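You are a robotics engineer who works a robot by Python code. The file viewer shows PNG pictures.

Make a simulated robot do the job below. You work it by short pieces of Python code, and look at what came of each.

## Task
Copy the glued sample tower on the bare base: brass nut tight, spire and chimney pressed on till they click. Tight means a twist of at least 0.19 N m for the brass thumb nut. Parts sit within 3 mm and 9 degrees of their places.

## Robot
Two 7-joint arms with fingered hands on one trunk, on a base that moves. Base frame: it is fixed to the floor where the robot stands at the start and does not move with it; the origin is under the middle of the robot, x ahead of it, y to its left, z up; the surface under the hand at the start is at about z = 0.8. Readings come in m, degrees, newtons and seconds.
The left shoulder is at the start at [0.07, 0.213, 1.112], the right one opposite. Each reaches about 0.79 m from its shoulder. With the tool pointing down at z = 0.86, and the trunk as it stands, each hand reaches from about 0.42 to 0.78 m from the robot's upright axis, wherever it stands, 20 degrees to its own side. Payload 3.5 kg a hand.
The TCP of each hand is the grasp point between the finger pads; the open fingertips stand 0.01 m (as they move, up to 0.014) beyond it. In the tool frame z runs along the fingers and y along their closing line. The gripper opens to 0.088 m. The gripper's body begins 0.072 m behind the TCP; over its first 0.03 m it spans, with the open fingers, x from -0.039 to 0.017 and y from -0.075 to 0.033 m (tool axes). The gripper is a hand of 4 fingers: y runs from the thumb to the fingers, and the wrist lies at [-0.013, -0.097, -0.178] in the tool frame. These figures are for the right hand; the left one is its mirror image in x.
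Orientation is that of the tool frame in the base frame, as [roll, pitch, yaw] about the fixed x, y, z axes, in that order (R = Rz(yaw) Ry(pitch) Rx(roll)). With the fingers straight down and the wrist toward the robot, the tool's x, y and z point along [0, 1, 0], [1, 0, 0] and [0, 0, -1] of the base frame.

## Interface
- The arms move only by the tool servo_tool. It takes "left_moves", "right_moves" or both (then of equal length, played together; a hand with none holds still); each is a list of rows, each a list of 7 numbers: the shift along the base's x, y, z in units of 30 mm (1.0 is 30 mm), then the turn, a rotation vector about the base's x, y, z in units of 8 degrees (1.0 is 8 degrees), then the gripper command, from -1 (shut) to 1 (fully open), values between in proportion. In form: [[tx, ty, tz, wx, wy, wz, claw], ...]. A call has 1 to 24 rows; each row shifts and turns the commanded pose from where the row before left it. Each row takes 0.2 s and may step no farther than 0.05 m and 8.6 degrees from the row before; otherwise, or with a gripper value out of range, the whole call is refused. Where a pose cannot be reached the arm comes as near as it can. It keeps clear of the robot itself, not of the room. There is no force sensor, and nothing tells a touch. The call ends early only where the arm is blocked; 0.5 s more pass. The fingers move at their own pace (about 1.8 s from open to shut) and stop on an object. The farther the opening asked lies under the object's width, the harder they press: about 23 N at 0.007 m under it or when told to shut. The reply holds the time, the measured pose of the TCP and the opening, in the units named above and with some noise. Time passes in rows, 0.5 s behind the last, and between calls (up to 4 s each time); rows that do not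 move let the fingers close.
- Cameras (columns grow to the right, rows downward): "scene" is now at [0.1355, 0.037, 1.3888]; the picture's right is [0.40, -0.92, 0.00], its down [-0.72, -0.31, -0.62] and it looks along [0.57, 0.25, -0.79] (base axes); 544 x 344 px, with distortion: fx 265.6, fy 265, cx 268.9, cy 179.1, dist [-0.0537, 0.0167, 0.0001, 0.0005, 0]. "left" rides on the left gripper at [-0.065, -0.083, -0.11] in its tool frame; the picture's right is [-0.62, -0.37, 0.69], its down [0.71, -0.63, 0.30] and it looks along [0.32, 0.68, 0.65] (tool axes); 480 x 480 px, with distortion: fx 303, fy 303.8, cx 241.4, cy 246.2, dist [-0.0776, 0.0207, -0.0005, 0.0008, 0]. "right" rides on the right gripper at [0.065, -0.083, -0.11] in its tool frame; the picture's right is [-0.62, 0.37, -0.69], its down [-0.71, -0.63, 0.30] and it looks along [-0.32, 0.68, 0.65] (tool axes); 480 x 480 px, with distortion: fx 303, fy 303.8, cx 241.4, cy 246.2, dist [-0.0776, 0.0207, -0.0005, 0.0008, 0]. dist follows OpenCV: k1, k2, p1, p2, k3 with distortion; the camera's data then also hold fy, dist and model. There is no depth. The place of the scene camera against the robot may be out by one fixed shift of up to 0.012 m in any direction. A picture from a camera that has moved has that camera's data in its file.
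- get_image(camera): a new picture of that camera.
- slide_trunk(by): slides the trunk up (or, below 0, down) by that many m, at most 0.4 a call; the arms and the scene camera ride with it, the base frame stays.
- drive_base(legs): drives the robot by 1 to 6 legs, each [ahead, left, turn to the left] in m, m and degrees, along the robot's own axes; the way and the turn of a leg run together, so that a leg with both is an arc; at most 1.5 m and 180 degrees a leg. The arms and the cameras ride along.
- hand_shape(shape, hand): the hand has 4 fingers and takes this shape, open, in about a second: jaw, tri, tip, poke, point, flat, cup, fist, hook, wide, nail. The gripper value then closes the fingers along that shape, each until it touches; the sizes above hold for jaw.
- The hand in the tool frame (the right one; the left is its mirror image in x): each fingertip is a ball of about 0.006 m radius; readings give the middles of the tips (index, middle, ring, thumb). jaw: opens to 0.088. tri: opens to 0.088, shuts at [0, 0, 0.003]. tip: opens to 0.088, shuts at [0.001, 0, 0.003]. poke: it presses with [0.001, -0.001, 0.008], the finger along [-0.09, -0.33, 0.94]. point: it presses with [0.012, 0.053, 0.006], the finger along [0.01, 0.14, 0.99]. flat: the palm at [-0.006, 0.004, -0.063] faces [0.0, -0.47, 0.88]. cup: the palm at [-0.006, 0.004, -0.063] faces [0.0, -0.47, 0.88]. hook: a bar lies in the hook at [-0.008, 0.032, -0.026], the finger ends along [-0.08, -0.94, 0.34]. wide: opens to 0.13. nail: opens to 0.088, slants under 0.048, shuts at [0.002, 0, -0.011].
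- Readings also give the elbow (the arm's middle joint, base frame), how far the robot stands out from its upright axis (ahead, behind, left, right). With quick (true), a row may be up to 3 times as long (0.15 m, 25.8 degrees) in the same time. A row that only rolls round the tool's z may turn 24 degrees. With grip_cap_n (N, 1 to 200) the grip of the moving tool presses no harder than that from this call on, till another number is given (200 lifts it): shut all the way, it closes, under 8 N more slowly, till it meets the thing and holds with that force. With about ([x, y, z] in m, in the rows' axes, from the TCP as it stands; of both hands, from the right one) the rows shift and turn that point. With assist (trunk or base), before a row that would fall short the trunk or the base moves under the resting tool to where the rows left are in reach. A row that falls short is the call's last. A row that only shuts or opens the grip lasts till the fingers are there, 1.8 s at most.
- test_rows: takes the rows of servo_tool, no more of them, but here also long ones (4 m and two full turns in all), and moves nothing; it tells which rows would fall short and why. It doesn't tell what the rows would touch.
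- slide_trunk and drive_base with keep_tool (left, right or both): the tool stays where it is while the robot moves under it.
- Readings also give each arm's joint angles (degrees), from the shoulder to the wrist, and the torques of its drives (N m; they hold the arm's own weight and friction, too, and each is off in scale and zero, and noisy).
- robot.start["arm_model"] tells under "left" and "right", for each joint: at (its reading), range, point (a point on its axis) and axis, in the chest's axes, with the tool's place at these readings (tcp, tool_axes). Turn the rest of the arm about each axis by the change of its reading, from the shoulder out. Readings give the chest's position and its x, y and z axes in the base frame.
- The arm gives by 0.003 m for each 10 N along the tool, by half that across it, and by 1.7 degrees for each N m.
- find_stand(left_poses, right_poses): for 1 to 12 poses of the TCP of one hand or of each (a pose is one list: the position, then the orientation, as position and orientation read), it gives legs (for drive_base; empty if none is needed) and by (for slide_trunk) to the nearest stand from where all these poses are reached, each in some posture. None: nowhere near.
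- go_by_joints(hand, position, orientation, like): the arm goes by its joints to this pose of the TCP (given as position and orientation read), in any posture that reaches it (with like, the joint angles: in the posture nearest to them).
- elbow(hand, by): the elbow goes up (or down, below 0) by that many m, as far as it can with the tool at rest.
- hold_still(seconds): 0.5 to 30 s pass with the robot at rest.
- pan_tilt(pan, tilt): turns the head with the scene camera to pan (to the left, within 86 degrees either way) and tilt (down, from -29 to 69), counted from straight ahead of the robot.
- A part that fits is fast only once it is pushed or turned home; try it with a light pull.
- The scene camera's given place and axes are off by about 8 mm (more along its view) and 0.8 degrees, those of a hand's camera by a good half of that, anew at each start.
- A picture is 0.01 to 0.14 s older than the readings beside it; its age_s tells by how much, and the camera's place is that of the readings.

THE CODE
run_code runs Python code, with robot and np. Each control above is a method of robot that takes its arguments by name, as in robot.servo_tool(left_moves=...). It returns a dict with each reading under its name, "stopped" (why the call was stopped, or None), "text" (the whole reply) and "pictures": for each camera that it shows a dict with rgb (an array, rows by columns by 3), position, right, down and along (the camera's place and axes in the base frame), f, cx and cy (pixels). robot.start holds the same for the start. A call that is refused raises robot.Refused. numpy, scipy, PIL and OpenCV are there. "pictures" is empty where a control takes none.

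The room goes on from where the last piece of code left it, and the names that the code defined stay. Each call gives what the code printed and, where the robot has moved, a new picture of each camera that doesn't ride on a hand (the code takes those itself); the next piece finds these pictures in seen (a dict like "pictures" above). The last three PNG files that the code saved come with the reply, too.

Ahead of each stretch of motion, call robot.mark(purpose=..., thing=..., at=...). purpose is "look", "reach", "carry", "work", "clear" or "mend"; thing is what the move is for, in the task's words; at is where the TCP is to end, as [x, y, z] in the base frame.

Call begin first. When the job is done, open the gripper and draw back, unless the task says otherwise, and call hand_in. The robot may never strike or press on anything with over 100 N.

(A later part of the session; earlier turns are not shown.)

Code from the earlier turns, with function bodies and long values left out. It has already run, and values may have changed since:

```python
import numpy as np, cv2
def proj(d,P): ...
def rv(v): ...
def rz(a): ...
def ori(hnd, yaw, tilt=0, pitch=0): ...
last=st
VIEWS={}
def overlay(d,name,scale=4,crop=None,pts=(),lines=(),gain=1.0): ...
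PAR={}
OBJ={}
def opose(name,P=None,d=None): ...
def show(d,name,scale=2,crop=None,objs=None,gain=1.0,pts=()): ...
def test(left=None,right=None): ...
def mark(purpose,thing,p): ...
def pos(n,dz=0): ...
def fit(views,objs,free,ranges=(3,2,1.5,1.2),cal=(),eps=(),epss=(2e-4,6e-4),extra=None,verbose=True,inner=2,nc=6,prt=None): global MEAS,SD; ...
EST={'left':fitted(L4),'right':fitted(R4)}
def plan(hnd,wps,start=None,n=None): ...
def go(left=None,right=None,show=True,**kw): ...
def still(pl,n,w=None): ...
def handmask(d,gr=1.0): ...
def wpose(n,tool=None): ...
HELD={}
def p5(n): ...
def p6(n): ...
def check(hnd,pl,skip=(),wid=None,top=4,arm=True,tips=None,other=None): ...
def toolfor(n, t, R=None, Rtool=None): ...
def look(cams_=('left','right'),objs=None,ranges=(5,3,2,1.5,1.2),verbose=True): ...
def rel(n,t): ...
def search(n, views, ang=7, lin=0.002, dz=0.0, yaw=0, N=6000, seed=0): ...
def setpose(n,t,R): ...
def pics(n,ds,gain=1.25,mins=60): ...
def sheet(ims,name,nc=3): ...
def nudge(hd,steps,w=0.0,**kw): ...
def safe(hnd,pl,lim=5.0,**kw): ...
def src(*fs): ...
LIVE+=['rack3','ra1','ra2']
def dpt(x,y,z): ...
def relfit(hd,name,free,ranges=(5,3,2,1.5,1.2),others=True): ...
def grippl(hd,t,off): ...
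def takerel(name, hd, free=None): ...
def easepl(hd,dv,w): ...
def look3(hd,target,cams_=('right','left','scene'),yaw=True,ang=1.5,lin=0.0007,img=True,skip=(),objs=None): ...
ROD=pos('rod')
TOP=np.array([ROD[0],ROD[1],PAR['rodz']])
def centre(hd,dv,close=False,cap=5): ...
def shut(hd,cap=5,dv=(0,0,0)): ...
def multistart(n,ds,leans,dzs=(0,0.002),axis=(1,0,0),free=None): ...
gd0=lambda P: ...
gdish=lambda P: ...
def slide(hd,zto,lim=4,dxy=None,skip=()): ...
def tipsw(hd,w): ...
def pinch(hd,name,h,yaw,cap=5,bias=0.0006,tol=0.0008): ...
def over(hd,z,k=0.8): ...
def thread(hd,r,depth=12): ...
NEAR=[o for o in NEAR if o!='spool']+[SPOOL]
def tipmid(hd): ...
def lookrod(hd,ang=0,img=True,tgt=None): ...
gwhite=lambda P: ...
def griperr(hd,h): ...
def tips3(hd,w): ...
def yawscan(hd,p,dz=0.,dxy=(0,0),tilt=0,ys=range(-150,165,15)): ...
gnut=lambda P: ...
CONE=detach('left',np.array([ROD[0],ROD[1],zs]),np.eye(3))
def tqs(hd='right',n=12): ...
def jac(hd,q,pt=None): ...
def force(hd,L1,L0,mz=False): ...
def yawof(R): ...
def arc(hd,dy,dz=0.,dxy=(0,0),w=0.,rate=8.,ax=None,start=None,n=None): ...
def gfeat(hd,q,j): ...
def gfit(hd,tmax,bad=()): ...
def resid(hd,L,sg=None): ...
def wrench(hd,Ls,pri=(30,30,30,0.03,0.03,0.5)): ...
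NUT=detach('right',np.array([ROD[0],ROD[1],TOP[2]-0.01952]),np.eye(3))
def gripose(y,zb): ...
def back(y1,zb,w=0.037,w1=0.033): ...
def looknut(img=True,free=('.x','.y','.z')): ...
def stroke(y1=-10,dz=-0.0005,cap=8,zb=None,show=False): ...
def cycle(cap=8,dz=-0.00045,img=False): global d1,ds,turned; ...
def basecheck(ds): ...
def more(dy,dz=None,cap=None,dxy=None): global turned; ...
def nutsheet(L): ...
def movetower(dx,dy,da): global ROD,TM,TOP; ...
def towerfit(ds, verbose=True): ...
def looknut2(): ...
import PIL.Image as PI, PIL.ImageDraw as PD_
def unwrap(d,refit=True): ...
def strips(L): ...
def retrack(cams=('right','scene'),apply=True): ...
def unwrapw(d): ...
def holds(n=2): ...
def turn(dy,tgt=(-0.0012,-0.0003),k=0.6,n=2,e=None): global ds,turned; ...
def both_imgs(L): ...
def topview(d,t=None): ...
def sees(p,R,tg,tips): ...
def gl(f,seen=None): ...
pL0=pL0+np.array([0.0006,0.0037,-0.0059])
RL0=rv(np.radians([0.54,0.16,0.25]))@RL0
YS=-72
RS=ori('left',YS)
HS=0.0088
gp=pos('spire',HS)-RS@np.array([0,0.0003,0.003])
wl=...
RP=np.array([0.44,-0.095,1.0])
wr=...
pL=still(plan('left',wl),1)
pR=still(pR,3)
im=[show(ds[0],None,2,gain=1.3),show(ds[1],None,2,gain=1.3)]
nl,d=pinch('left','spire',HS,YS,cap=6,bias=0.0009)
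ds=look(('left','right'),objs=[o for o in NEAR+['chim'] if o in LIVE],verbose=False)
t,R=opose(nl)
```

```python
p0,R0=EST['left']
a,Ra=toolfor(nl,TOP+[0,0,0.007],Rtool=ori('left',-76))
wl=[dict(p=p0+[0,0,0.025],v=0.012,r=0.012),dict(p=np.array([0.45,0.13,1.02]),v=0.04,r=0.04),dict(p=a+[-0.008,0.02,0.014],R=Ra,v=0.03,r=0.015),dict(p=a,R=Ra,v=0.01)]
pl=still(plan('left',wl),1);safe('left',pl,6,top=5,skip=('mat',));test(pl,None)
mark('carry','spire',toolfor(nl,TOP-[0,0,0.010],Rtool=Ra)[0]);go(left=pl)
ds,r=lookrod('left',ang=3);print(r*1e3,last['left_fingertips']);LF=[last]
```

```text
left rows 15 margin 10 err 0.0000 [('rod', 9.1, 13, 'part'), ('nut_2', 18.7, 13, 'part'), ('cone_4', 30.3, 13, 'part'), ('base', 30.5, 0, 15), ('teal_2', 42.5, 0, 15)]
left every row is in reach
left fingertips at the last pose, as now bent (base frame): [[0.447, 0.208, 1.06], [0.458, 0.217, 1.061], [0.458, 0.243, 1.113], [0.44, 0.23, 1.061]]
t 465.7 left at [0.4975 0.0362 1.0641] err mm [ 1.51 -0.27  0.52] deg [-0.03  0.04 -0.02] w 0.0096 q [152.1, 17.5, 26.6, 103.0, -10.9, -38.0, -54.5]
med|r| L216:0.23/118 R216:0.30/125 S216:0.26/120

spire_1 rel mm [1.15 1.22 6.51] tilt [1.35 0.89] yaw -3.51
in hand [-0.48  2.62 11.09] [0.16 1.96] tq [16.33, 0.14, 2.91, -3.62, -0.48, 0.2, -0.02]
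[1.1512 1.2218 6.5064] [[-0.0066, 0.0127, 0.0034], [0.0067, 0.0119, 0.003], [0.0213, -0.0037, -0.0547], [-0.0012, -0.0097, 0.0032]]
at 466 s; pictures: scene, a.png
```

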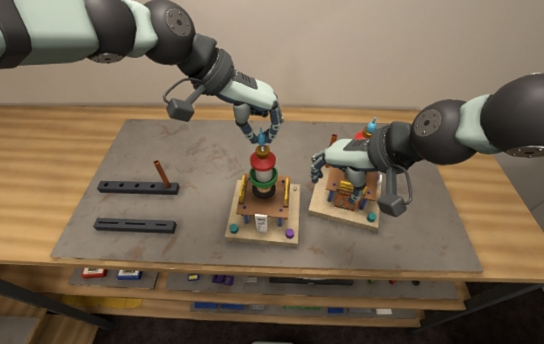

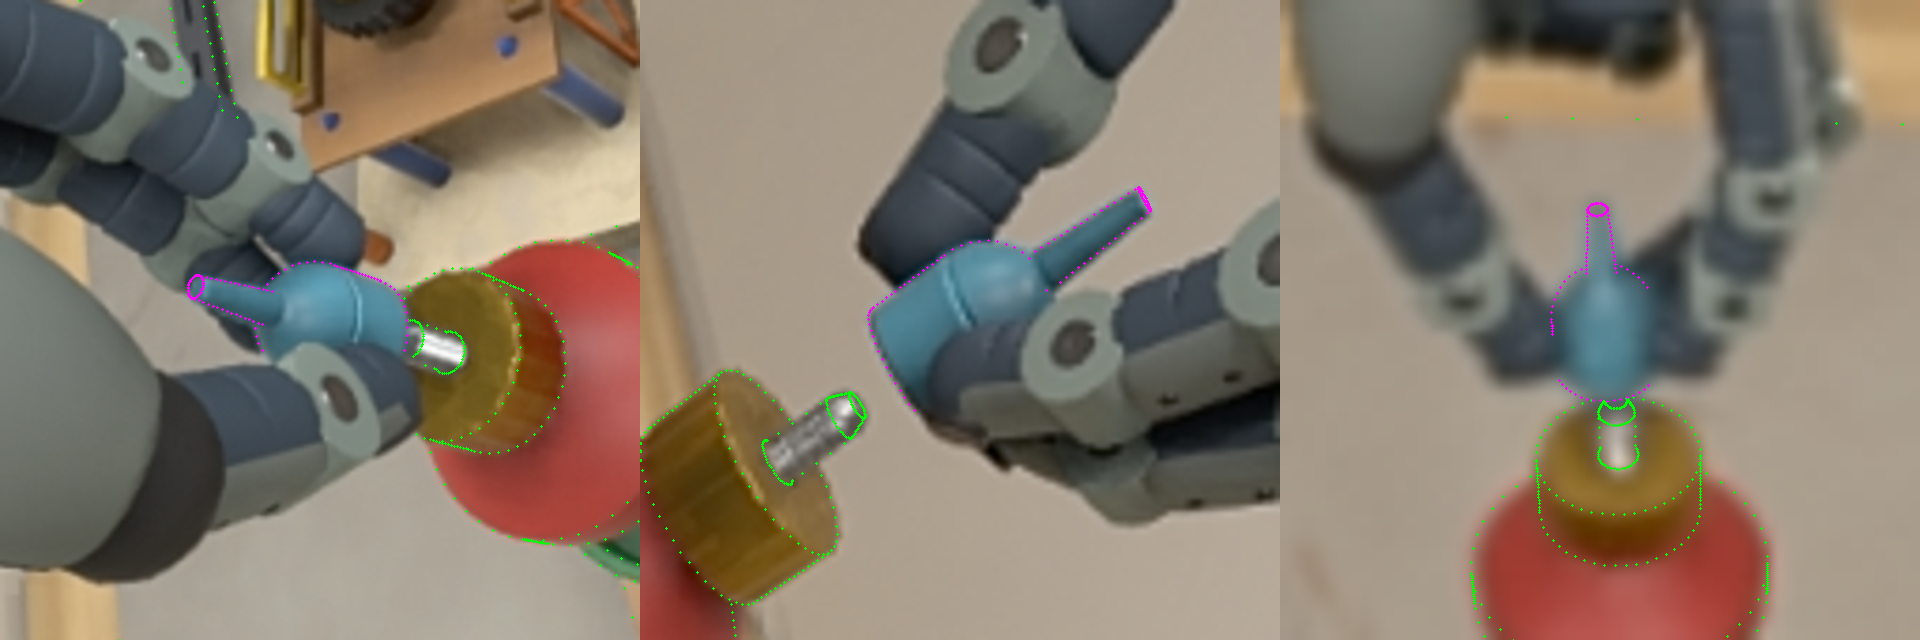

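```python
fit(ds,[NUT],[NUT+k for k in('.x','.y','.z')]);print((opose(NUT)[0]-TOP)*1e3)
fit(ds[:2],['rod'],['rod.x','rod.y']);print((opose('rod')[0]-TOP)*1e3)
xy=0.5*(opose(NUT)[0][:2]+opose('rod')[0][:2]);ROD[:2]=xy;TOP[:2]=xy;PAR['rod.x'],PAR['rod.y']=xy
over('left',0.001,k=0.7);ds,r=lookrod('left');print(r*1e3);LF.append(last)
```

```text
med|r| L216:0.28/108 R216:0.20/128 S216:0.26/131
nut_2.x=0.16(0.05)  nut_2.y=0.13(0.05)  nut_2.z=0.07(0.05)
[  0.4581   0.1254 -23.2276]
med|r| L216:0.40/24 R216:0.34/116
rod.x=497.90(0.09)  rod.y=33.01(0.09)
[   0.9155    0.5496 -209.8484]
t 466.7 left at [0.4971 0.0362 1.058 ] err mm [-0.42  0.1   0.44] deg [ 0.2  -0.13 -0.06] w 0.0088 q [152.7, 16.6, 26.0, 104.4, -10.5, -35.9, -55.6]
med|r| L217:0.21/116 R217:0.34/124 S217:0.20/108

spire_1 rel mm [0.06 1.41 0.09] tilt [-0.04  1.6 ] yaw -3.48
in hand [-0.49  2.5  11.28] [0.57 0.21] tq [16.11, -0.65, 2.95, -3.73, -0.49, 0.2, -0.01]
[0.0633 1.4123 0.0905]
at 467 s; pictures: scene, a.png
```

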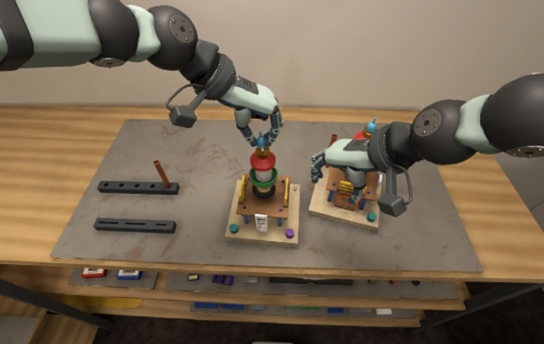

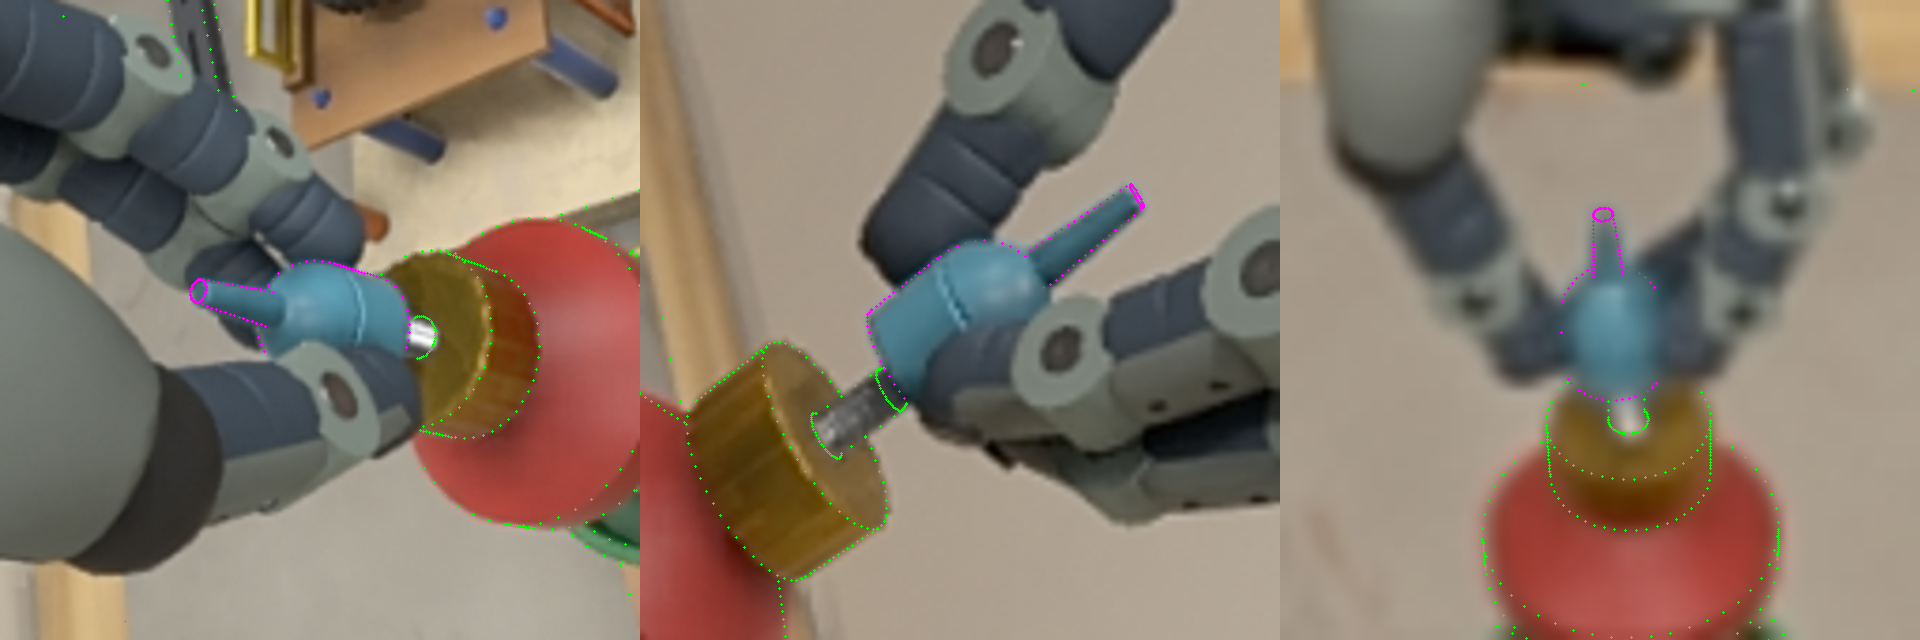

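```python
t=wpose(nl)[0];tg=t.copy();tg[:2]+=0.85*(TOP[:2]-t[:2]);a,Ra=toolfor(nl,tg,Rtool=EST['left'][1]);p,R=EST['left']
pl=[(p,R,0.),(a,Ra,0.)]+[(a-[0,0,z*1e-3],Ra,0.) for z in(0.8,2,3.5,5)]
go(left=pl);print('dF',np.round(force('left',last,LF)[0],2),last['left_fingertips'])
ds,r=lookrod('left');print(r*1e3)
```

```text
t 467.9 left at [0.4965 0.0337 1.0545] err mm [-0.94 -1.88  2.49] deg [-0.1  -0.13 -0.04] w 0.0083 q [152.8, 15.1, 26.2, 104.3, -9.8, -35.9, -55.2]
dF [-0.21  1.67  3.52] [[-0.0086, 0.0115, 0.0025], [0.0067, 0.0119, 0.003], [0.0213, -0.0037, -0.0547], [0.0004, -0.0103, 0.0034]]
med|r| L218:0.28/119 R218:0.23/116 S218:0.45/108

spire_1 rel mm [-0.6  -0.23 -2.46] tilt [-1.62 -2.62] yaw -3.51
in hand [-0.13  2.19 10.77] [-1.71  2.45] tq [14.2, -1.15, 2.63, -3.14, -0.43, 0.16, -0.02]
[-0.6034 -0.2265 -2.4551]
at 468 s; pictures: scene, a.png
```

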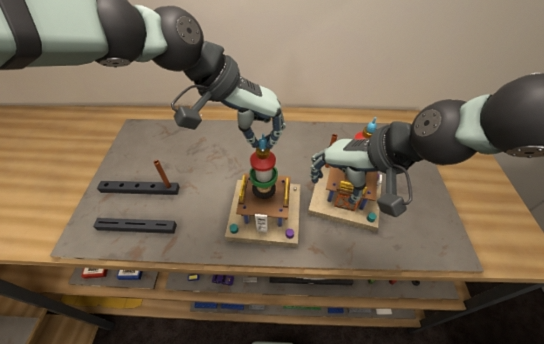

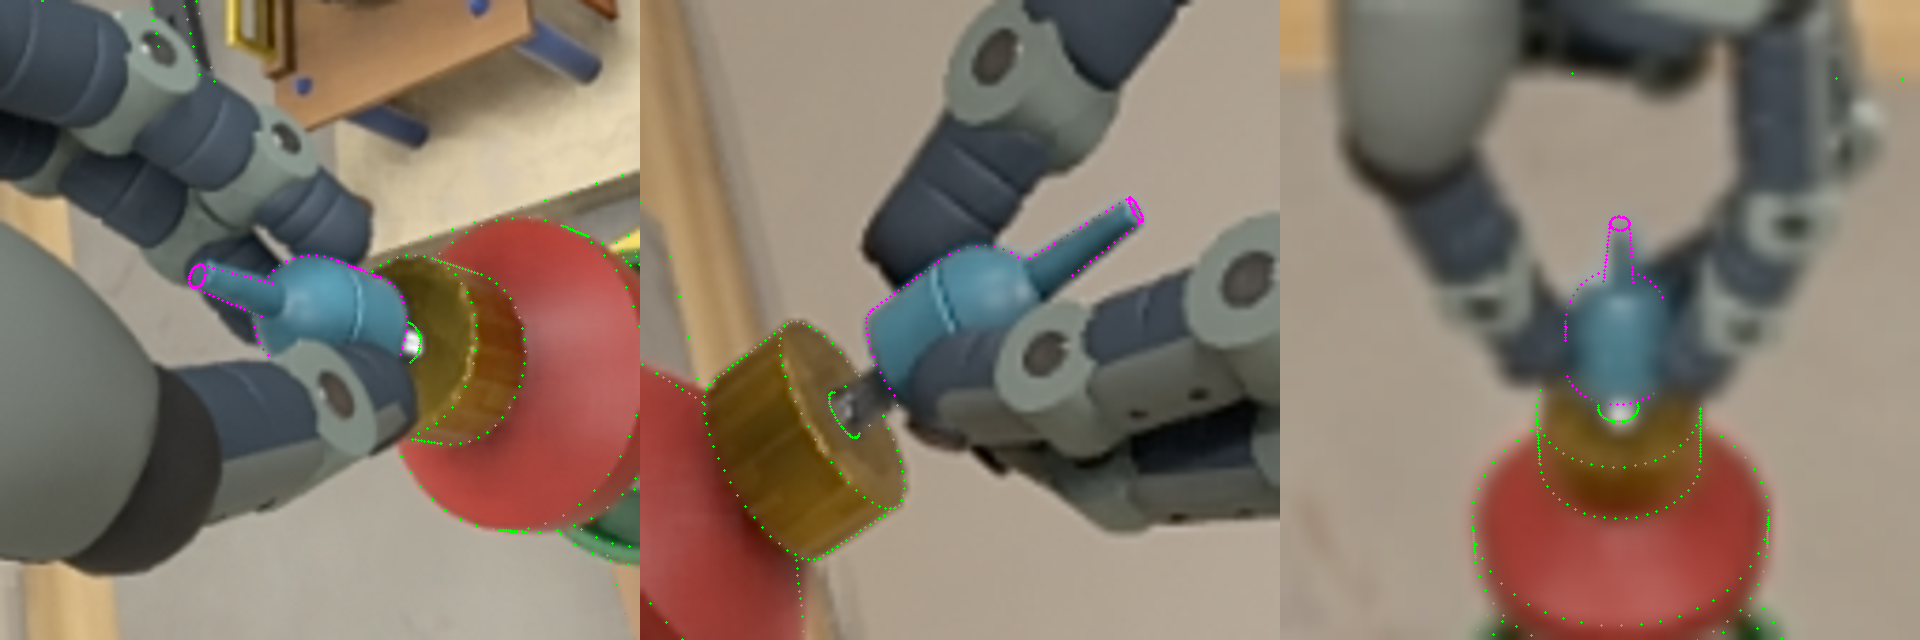

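```python
mark('work','spire',EST['left'][0]+[0,0,-0.008])
nudge('left',[(0.5,0.7,0),(0,0,0),(0,0,-1),(0,0,-1),(0,0,-1)],grip_cap_n=14);print('dF',np.round(force('left',last,LF)[0],2),last['left_fingertips'])
ds,r=lookrod('left');print(r*1e3)
```

```text
t 469.1 left at [0.4967 0.0344 1.0518] err mm [-0.4  -1.07  0.91] deg [ 0.03 -0.16 -0.01] w 0.009 q [152.5, 15.1, 26.0, 104.3, -9.9, -35.6, -55.5]
dF [-0.76  2.29  4.75] [[-0.0086, 0.0115, 0.0025], [0.0068, 0.0105, 0.003], [0.0209, -0.0029, -0.0545], [-0.0007, -0.0082, 0.0023]]
med|r| L219:0.32/121 R219:0.39/112 S219:0.36/102

spire_1 rel mm [-0.34 -0.23 -3.88] tilt [ 1.26 -2.79] yaw -3.41
in hand [-0.66  2.45 10.13] [1.07 3.34] tq [13.64, -1.23, 2.46, -2.99, -0.38, 0.24, -0.03]
[-0.3434 -0.2263 -3.8755]
at 469 s; pictures: scene, a.png
```

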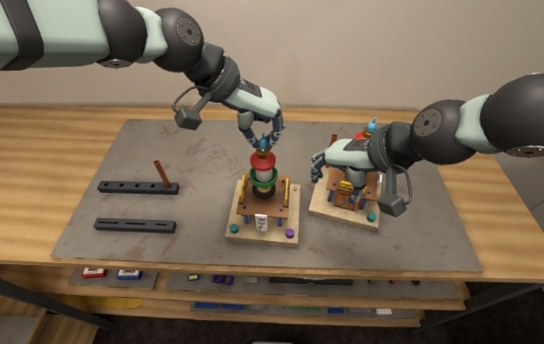

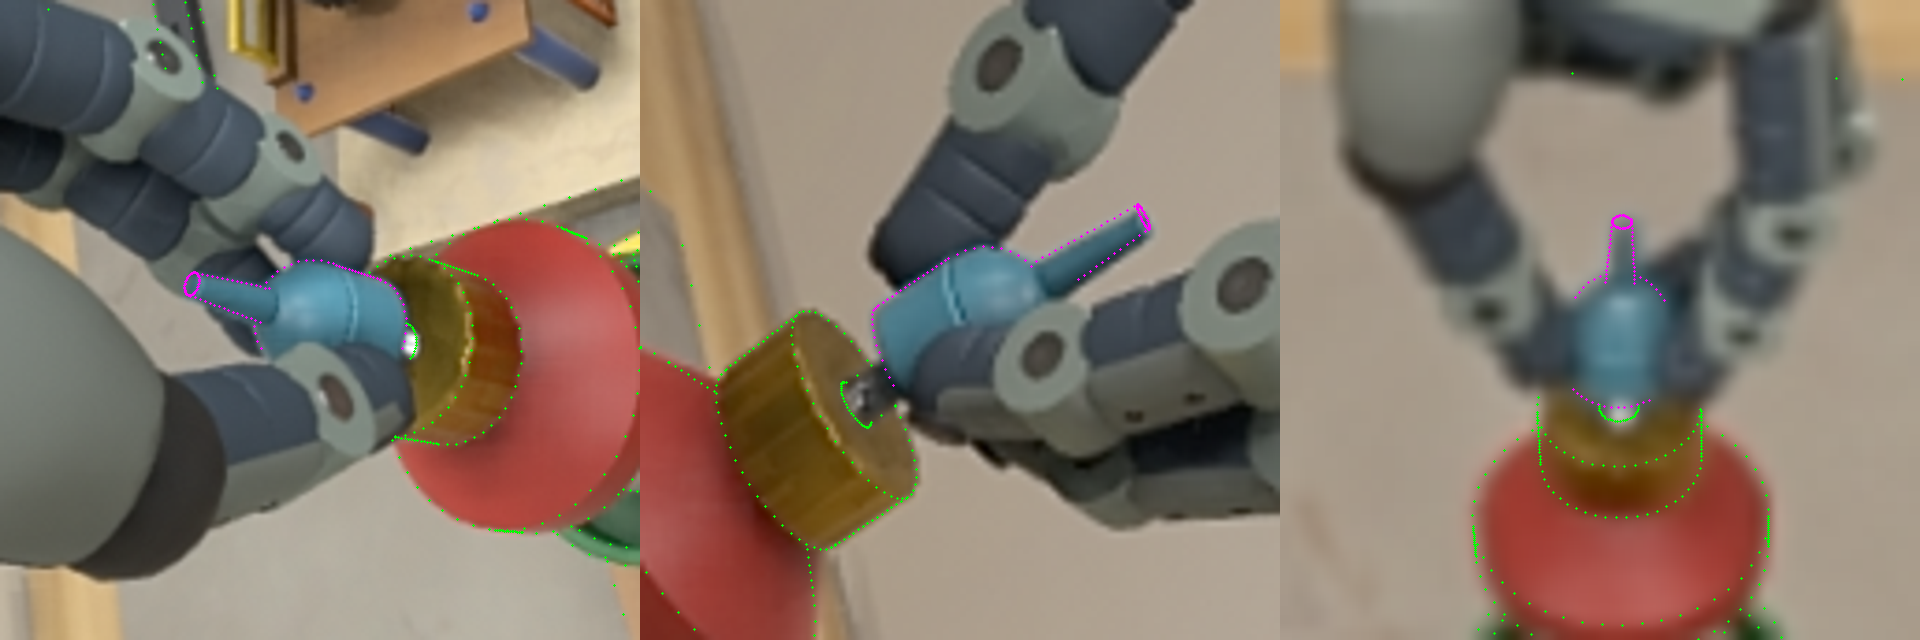

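```python
nudge('left',[(-0.2,0.8,-0.5),(0,0,-1),(0,0,-1),(0,0,-1)]);print('dF',np.round(force('left',last,LF)[0],2),last['left_fingertips'])
ds,r=lookrod('left');print(r*1e3)
```

```text
t 470.2 left at [0.4965 0.0351 1.0509] err mm [-0.54 -0.81  2.51] deg [-0.13 -0.36 -0.06] w 0.009 q [152.3, 15.2, 25.8, 104.5, -10.0, -35.3, -55.8]
dF [-1.    1.99  7.05] [[-0.0086, 0.0115, 0.0025], [0.0068, 0.0105, 0.003], [0.0209, -0.0029, -0.0545], [-0.0007, -0.0082, 0.0023]]
med|r| L220:0.35/115 R220:0.26/114 S220:0.30/105

spire_1 rel mm [-0.47 -0.03 -5.41] tilt [ 2.75 -2.64] yaw -3.44
in hand [-0.86  2.49  9.74] [2.69 3.71] tq [12.37, -0.98, 1.63, -2.42, -0.09, 0.15, -0.09]
[-0.4749 -0.0255 -5.4128]
at 470 s; pictures: scene, a.png
```

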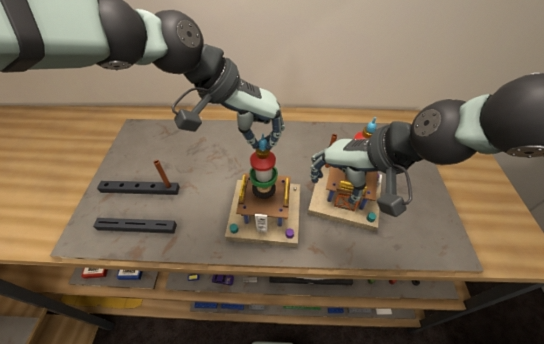

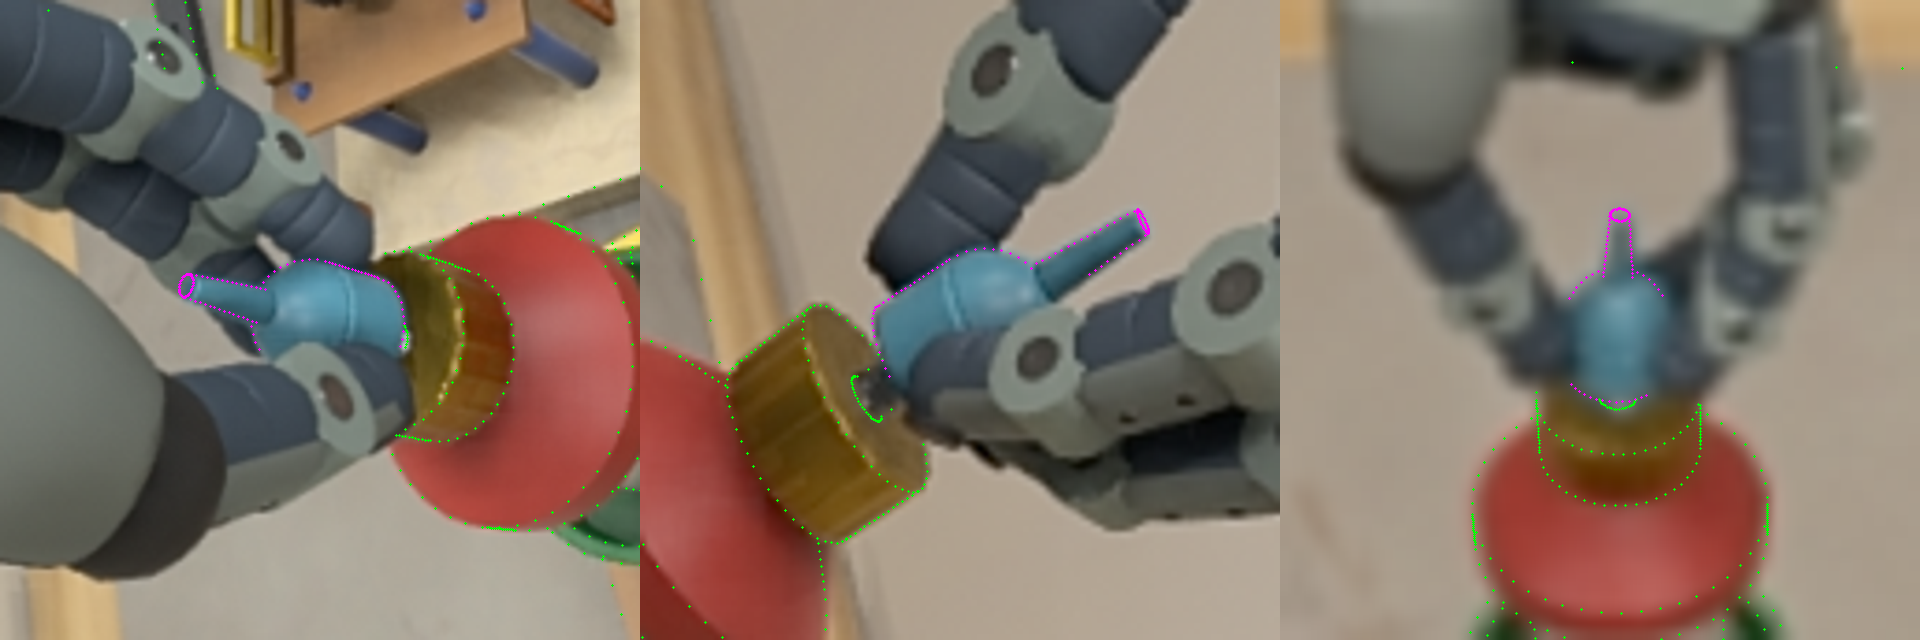

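```python
def press(hd,dz,dxy=(0,0),k=0.7,n=4,**kw):
    nme=HELD[hd];t,Rp=wpose(nme);p,R=EST[hd];ax=np.cross(Rp[:,2],[0,0,1.])*k;pl=[(p,R,0.)]
    for i in range(1,n+1):
        u_=min(1,i/2);Q=rv(ax*u_);pl.append((t+Q@(p-t)+np.array([dxy[0]*u_,dxy[1]*u_,-dz*i/n])*1e-3,Q@R,0.))
    go(**{hd:pl},**kw);print('dF',np.round(force(hd,last,LF)[0],2),last[hd+'_fingertips'])
press('left',4,(-0.2,0.4))
ds,r=lookrod('left');print(r*1e3)
```

```text
t 471.3 left at [0.4964 0.0344 1.0463] err mm [-0.43 -1.8   0.51] deg [ 0.09 -0.27 -0.22] w 0.0091 q [152.6, 16.5, 25.2, 107.1, -10.9, -31.5, -57.7]
dF [0.51 2.44 7.64] [[-0.0086, 0.0115, 0.0025], [0.0068, 0.0105, 0.003], [0.0209, -0.0029, -0.0545], [-0.0007, -0.0082, 0.0023]]
med|r| L221:0.37/114 R221:0.30/111 S221:0.32/102

spire_1 rel mm [-0.49 -0.06 -9.63] tilt [ 0.68 -0.72] yaw -3.60
in hand [-0.82  2.49  9.48] [2.65 3.59] tq [12.43, -1.69, 1.91, -1.67, -0.16, -0.19, -0.04]
[-0.493  -0.0568 -9.6312]
at 471 s; pictures: scene, a.png
```

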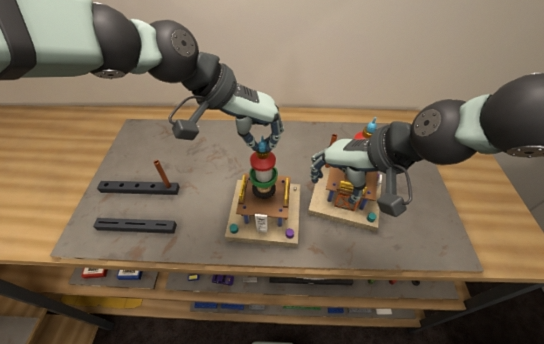

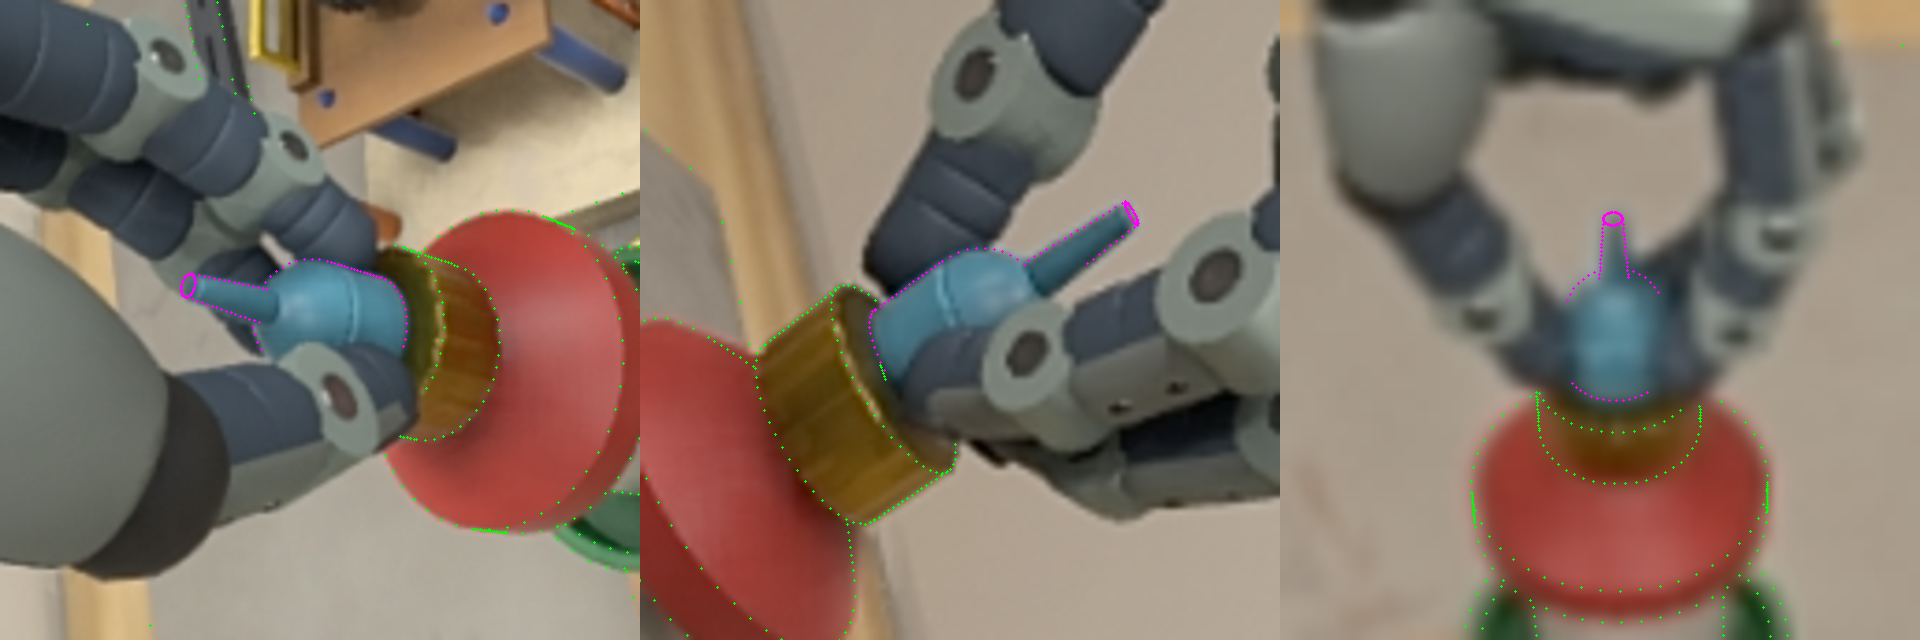

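```python
press('left',3,(0.1,0.3),k=0.5,n=3,grip_cap_n=17)
ds,r=lookrod('left');print(r*1e3)
```

```text
t 472.1 left at [0.4948 0.036  1.0448] err mm [-2.16 -0.07  2.49] deg [ 0.21 -0.06 -0.2 ] w 0.0084 q [152.5, 16.7, 25.0, 107.4, -11.1, -31.0, -58.2]
dF [-0.03  1.33  8.57] [[-0.0083, 0.0107, 0.0029], [0.008, 0.0114, 0.0031], [0.0209, -0.0029, -0.0545], [-0.0003, -0.008, 0.0015]]
med|r| L222:0.40/115 R222:0.22/101 S222:0.28/99

spire_1 rel mm [ -0.19   0.23 -10.17] tilt [-0.68 -1.41] yaw -3.71
in hand [-0.05  2.75  8.9 ] [1.38 4.22] tq [11.86, -1.35, 1.19, -1.65, 0.2, -0.21, -0.07]
[ -0.1936   0.2298 -10.1655]
at 472 s; pictures: scene, a.png
```

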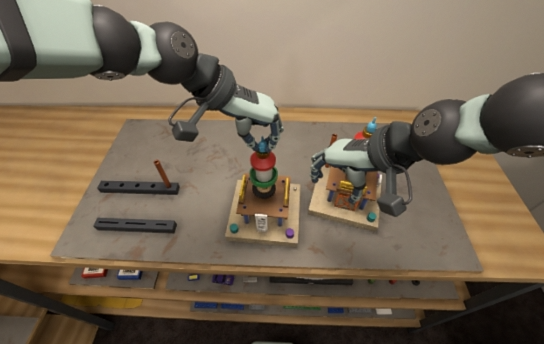

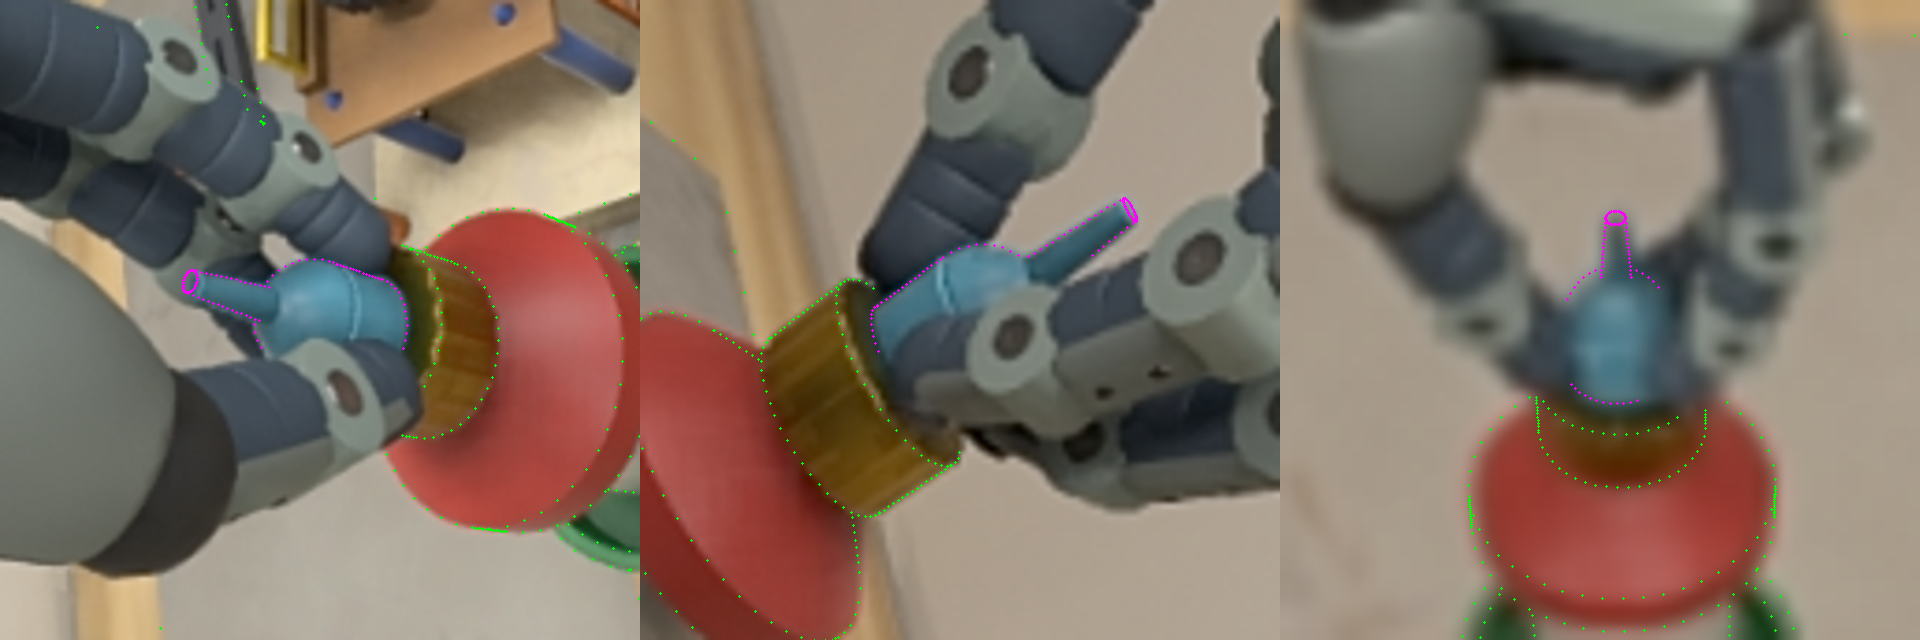

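```python
print([k for k in OBJ if k.startswith('s_')]);print(opose('s_nut')[0],opose('s_spire')[0],opose('s_cone')[0])
c=opose('s_spire')[0];cand=[]
for k,d in VIEWS.items():
    if d['cam']=='scene' or 'eps' not in d: continue
    x=(c-d['p'])@d['R']
    if x[2]<0.05: continue
    uv=proj(d,c[None])[0]
    if uv.min()<25 or uv.max()>455: continue
    if 'mask' not in d:
        try: d['mask']=handmask(d)
        except Exception: continue
    U=np.round(proj(d,np.array([c,c+[0,0,0.02]]))).astype(int).clip(0,479)
    if d['mask'][U[:,1],U[:,0]].any(): continue
    L=np.linalg.norm(c-d['p']);cand.append((round(L,3),k,round(np.degrees(np.arcsin((d['p'][2]-c[2])/L))),np.round(uv).tolist()))
cand.sort();print(cand[:24])
ims=[]
for L,k,el,uv in cand[:8]:
    d=VIEWS[k];uv=proj(d,c[None]+[0,0,0.004])[0];s=int(0.032*300/L)
    im=overlay(d,None,240/s,(int(uv[0])-s,int(uv[1])-s,int(uv[0])+s,int(uv[1])+s),pts=[],gain=1.3).resize((480,480));PD_.Draw(im).text((4,4),k,fill='white');ims.append(im)
sheet(ims,'a.png',4)
```

```text
['s_teal', 's_purple', 's_lad', 's_tr', 's_deck', 's_p11', 's_p1-1', 's_p-11', 's_p-1-1', 's_rail1', 's_rail2', 's_gear', 's_spool', 's_dish', 's_white', 's_cone', 's_nut', 's_spire', 's_chim']
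[ 0.5547 -0.1682  1.023 ] [ 0.5545 -0.168   1.0353] [ 0.5545 -0.168   1.003 ]
[(np.float64(0.223), 'R0', 62, [81.0, 227.0]), (np.float64(0.297), 'L71', 12, [147.0, 60.0]), (np.float64(0.312), 'L156', 16, [135.0, 140.0]), (np.float64(0.313), 'L155', 16, [140.0, 143.0]), (np.float64(0.314), 'L70', 22, [170.0, 122.0]), (np.float64(0.319), 'L114', 24, [239.0, 128.0]), (np.float64(0.319), 'L122', 26, [258.0, 126.0]), (np.float64(0.322), 'L154', 21, [164.0, 158.0]), (np.float64(0.324), 'L219', 22, [177.0, 155.0]), (np.float64(0.324), 'L220', 22, [175.0, 154.0]), (np.float64(0.325), 'L113', 26, [243.0, 138.0]), (np.float64(0.325), 'L121', 28, [260.0, 138.0]), (np.float64(0.325), 'L218', 22, [178.0, 156.0]), (np.float64(0.325), 'L69', 27, [180.0, 151.0]), (np.float64(0.326), 'L153', 23, [175.0, 163.0]), (np.float64(0.326), 'L221', 20, [178.0, 156.0]), (np.float64(0.326), 'L222', 19, [178.0, 157.0]), (np.float64(0.328), 'L112', 27, [241.0, 141.0]), (np.float64(0.329), 'L120', 29, [259.0, 144.0]), (np.float64(0.329), 'L152', 23, [180.0, 166.0]), (np.float64(0.329), 'L217', 22, [185.0, 159.0]), (np.float64(0.329), 'L68', 28, [183.0, 157.0]), (np.float64(0.332), 'L216', 23, [192.0, 163.0]), (np.float64(0.333), 'L67', 28, [187.0, 168.0])]
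at 472 s; pictures: a.png
```

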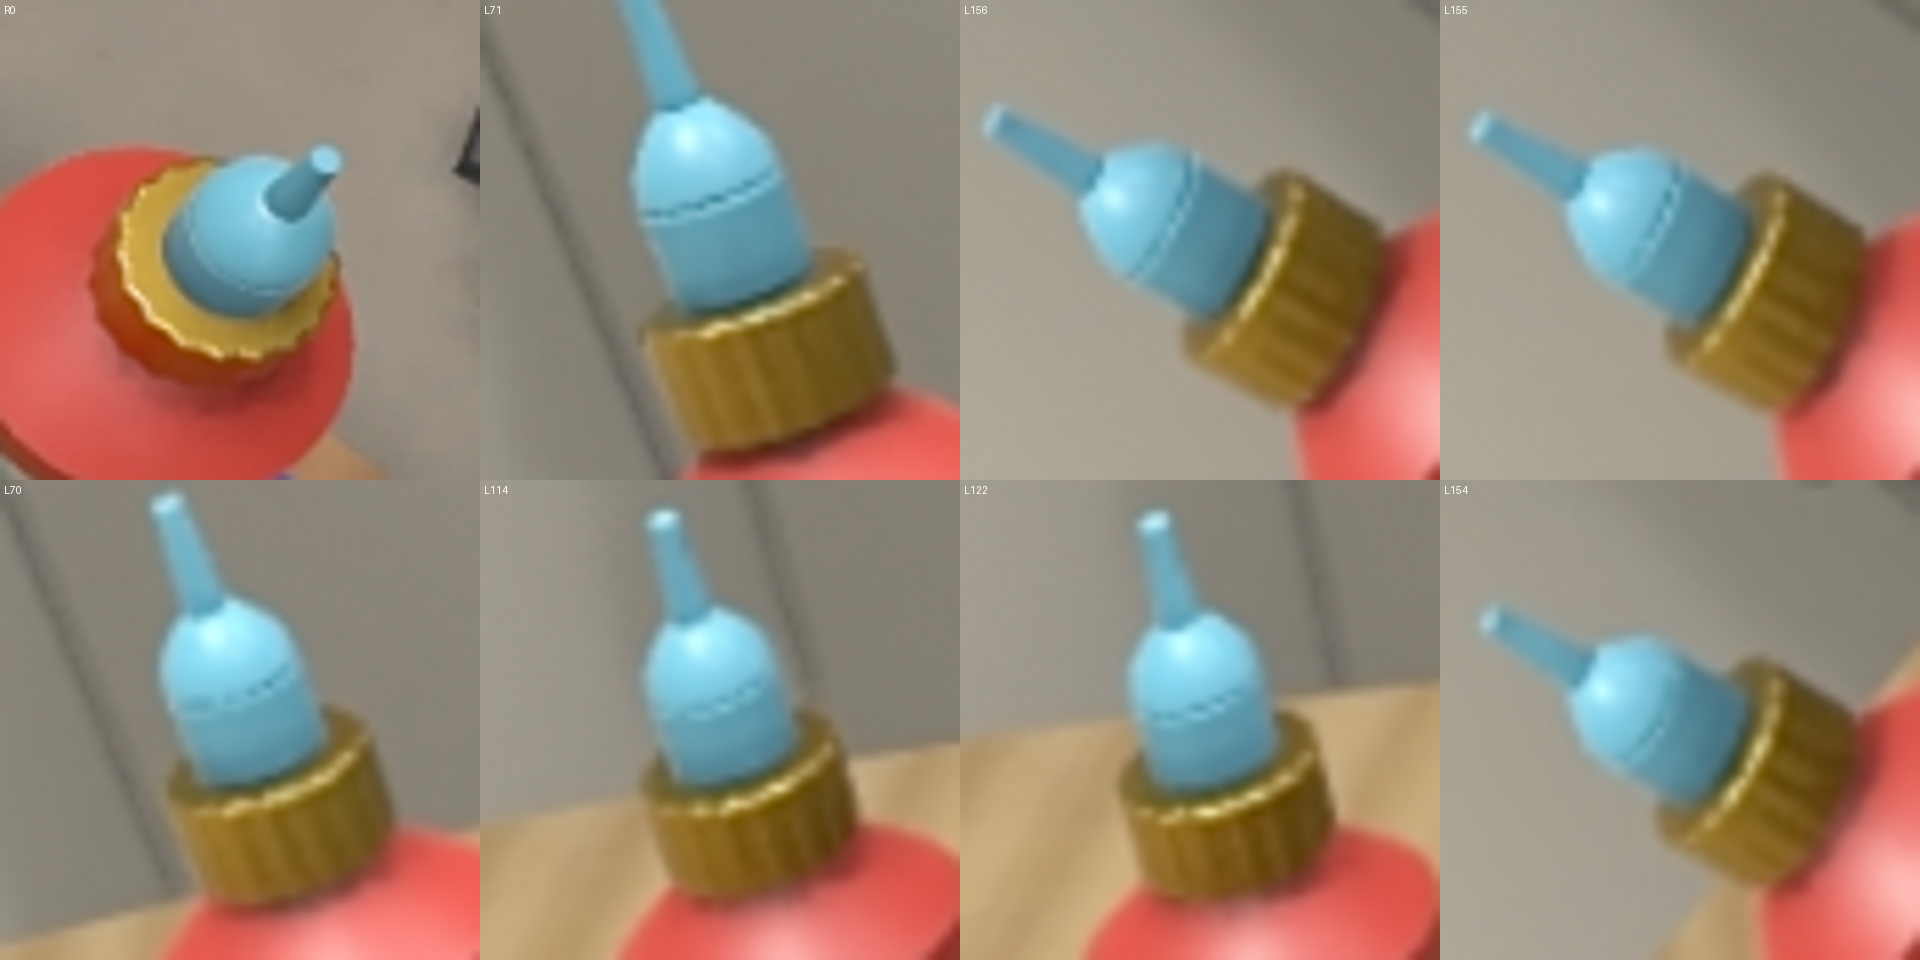

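```python
out=[]
for L,k,el,uv in cand[1:16]:
    d=dict(VIEWS[k]);d['objs']=['s_nut','s_spire','s_cone'];keep={q:PAR[q] for n in d['objs'] for q in p6(n)}
    try:
        for n in('s_nut','s_spire','s_cone'): fit([d],[n],[n+'.x',n+'.z'] if abs((c-d['p'])[1])>abs((c-d['p'])[0]) else [n+'.y',n+'.z'],ranges=(2,1.5,1.2,1.2),verbose=False)
        z=[opose(n)[0][2]*1e3 for n in('s_cone','s_nut','s_spire')];out.append(z);print(k,el,np.round(z,2),'spire-nut %.2f spire-cone %.2f'%(z[2]-z[1],z[2]-z[0]))
    except Exception as e: print(k,e)
    PAR.update(keep)
o=np.array(out);print(np.median(o[:,2]-o[:,1]),np.median(o[:,2]-o[:,0]),np.median(o[:,1]-o[:,0]))
# mine, from the right camera's side view
d=ds[1];keep={q:PAR[q] for n in(NUT,CONE,nl) for q in p6(n)}
for n in(NUT,CONE,nl): fit([d],[n],[n+'.z'],ranges=(2,1.5,1.2,1.2),verbose=False)
z=[opose(CONE)[0][2]*1e3,opose(NUT)[0][2]*1e3,wpose(nl)[0][2]*1e3];print('mine',np.round(z,2),z[2]-z[1],z[2]-z[0]);PAR.update(keep)
uv=proj(d,wpose(nl)[0][None]+[0,0,0.004])[0];s=38
a_=overlay(d,None,12,(int(uv[0])-s,int(uv[1])-s,int(uv[0])+s,int(uv[1])+s),pts=[],gain=1.5)
d=ds[0];uv=proj(d,wpose(nl)[0][None]+[0,0,0.004])[0];s=48
b_=overlay(d,None,9.5,(int(uv[0])-s,int(uv[1])-s,int(uv[0])+s,int(uv[1])+s),pts=[],gain=1.5)
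sheet([a_.resize((912,912)),b_.resize((912,912))],'a.png',2)
```

```text
L71 12 [1003.35 1023.06 1035.99] spire-nut 12.93 spire-cone 32.64
L156 16 [1003.43 1022.88 1034.83] spire-nut 11.95 spire-cone 31.40
L155 16 [1003.4  1022.78 1036.05] spire-nut 13.27 spire-cone 32.65
L70 22 [1003.57 1022.97 1036.14] spire-nut 13.17 spire-cone 32.58
L114 24 [1003.4 1022.7 1036. ] spire-nut 13.30 spire-cone 32.60
L122 26 [1003.33 1022.76 1035.95] spire-nut 13.19 spire-cone 32.61
L154 21 [1003.26 1022.75 1035.95] spire-nut 13.20 spire-cone 32.69
L219 22 [1003.26 1022.61 1035.91] spire-nut 13.30 spire-cone 32.65
L220 22 [1003.27 1022.69 1035.92] spire-nut 13.23 spire-cone 32.64
L113 26 [1003.23 1022.69 1035.83] spire-nut 13.14 spire-cone 32.60
L121 28 [1003.45 1022.91 1035.99] spire-nut 13.07 spire-cone 32.54
L218 22 [1003.25 1022.64 1035.88] spire-nut 13.24 spire-cone 32.63
L69 27 [1003.68 1022.92 1036.3 ] spire-nut 13.38 spire-cone 32.62
L153 23 [1003.35 1022.74 1036.01] spire-nut 13.27 spire-cone 32.66
L221 20 [1003.23 1022.67 1035.93] spire-nut 13.26 spire-cone 32.70
13.22507989470273 32.6332960118242 19.417181557913636
mine [1002.63 1022.28 1035.71] 13.436493195234448 33.08526742805179
at 472 s; pictures: a.png
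```

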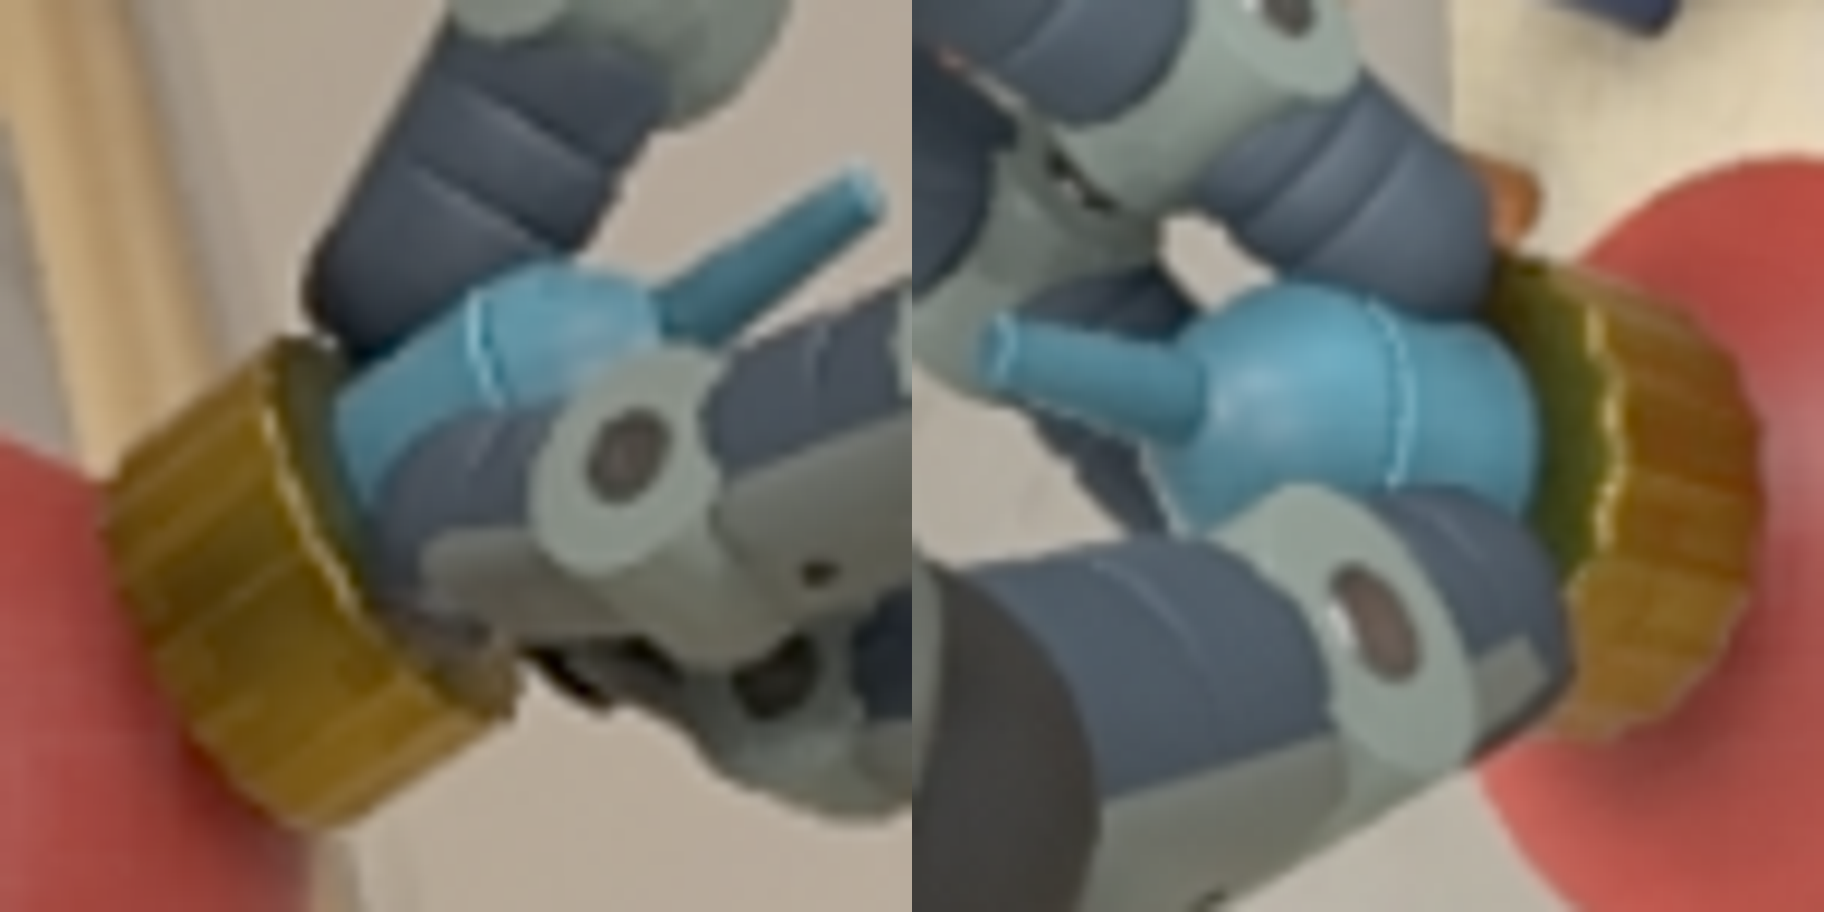

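```python
mark('work','spire',EST['left'][0]+[0,0,0.004])
nudge('left',[(0,0,2.5),(0,0,3),(0,0,2),(0,0,2)],grip_cap_n=12);print('dF',np.round(force('left',last,LF)[0],2),last['left_fingertips'])
t,R=wpose(nl)
ds=look(('left','right','scene'),objs=[o for o in NEAR+['chim'] if o in LIVE],verbose=False)
p,Rt=EST['left'];setpose(nl,Rt.T@(TOP+[0,0,-0.0095]-p),Rt.T@rz(-3.6))
search(nl,ds,ang=2,lin=0.0007,dz=0.002,yaw=0,N=4000);fit(ds,[nl],p5(nl),ranges=(2,1.5,1.2,1.2),prt=[]);r=rel(nl,TOP);print(np.round(opose(nl)[0]*1e3,2),'hand z',EST['left'][0][2]);pics(nl,ds[:2])
```

```text
t 473.3 left at [0.4968 0.0353 1.0469] err mm [ 0.35 -0.73 -6.73] deg [0.3  0.19 0.19] w 0.0077 q [153.0, 16.6, 25.1, 107.2, -10.8, -31.9, -57.6]
dF [ 0.1  -1.28 -4.39] [[-0.0079, 0.0123, 0.0038], [0.0073, 0.0118, 0.0035], [0.0209, -0.0029, -0.0545], [-0.0006, -0.0084, 0.0027]]
med|r| L223:0.47/121 R223:0.30/114 S223:0.40/106

spire_1 rel mm [-0.51  0.03 -9.52] tilt [ 1.09 -0.22] yaw -3.60
[-0.89  3.15 11.04] hand z 1.0469902360010377
at 473 s; pictures: scene, a.png, b.png
```

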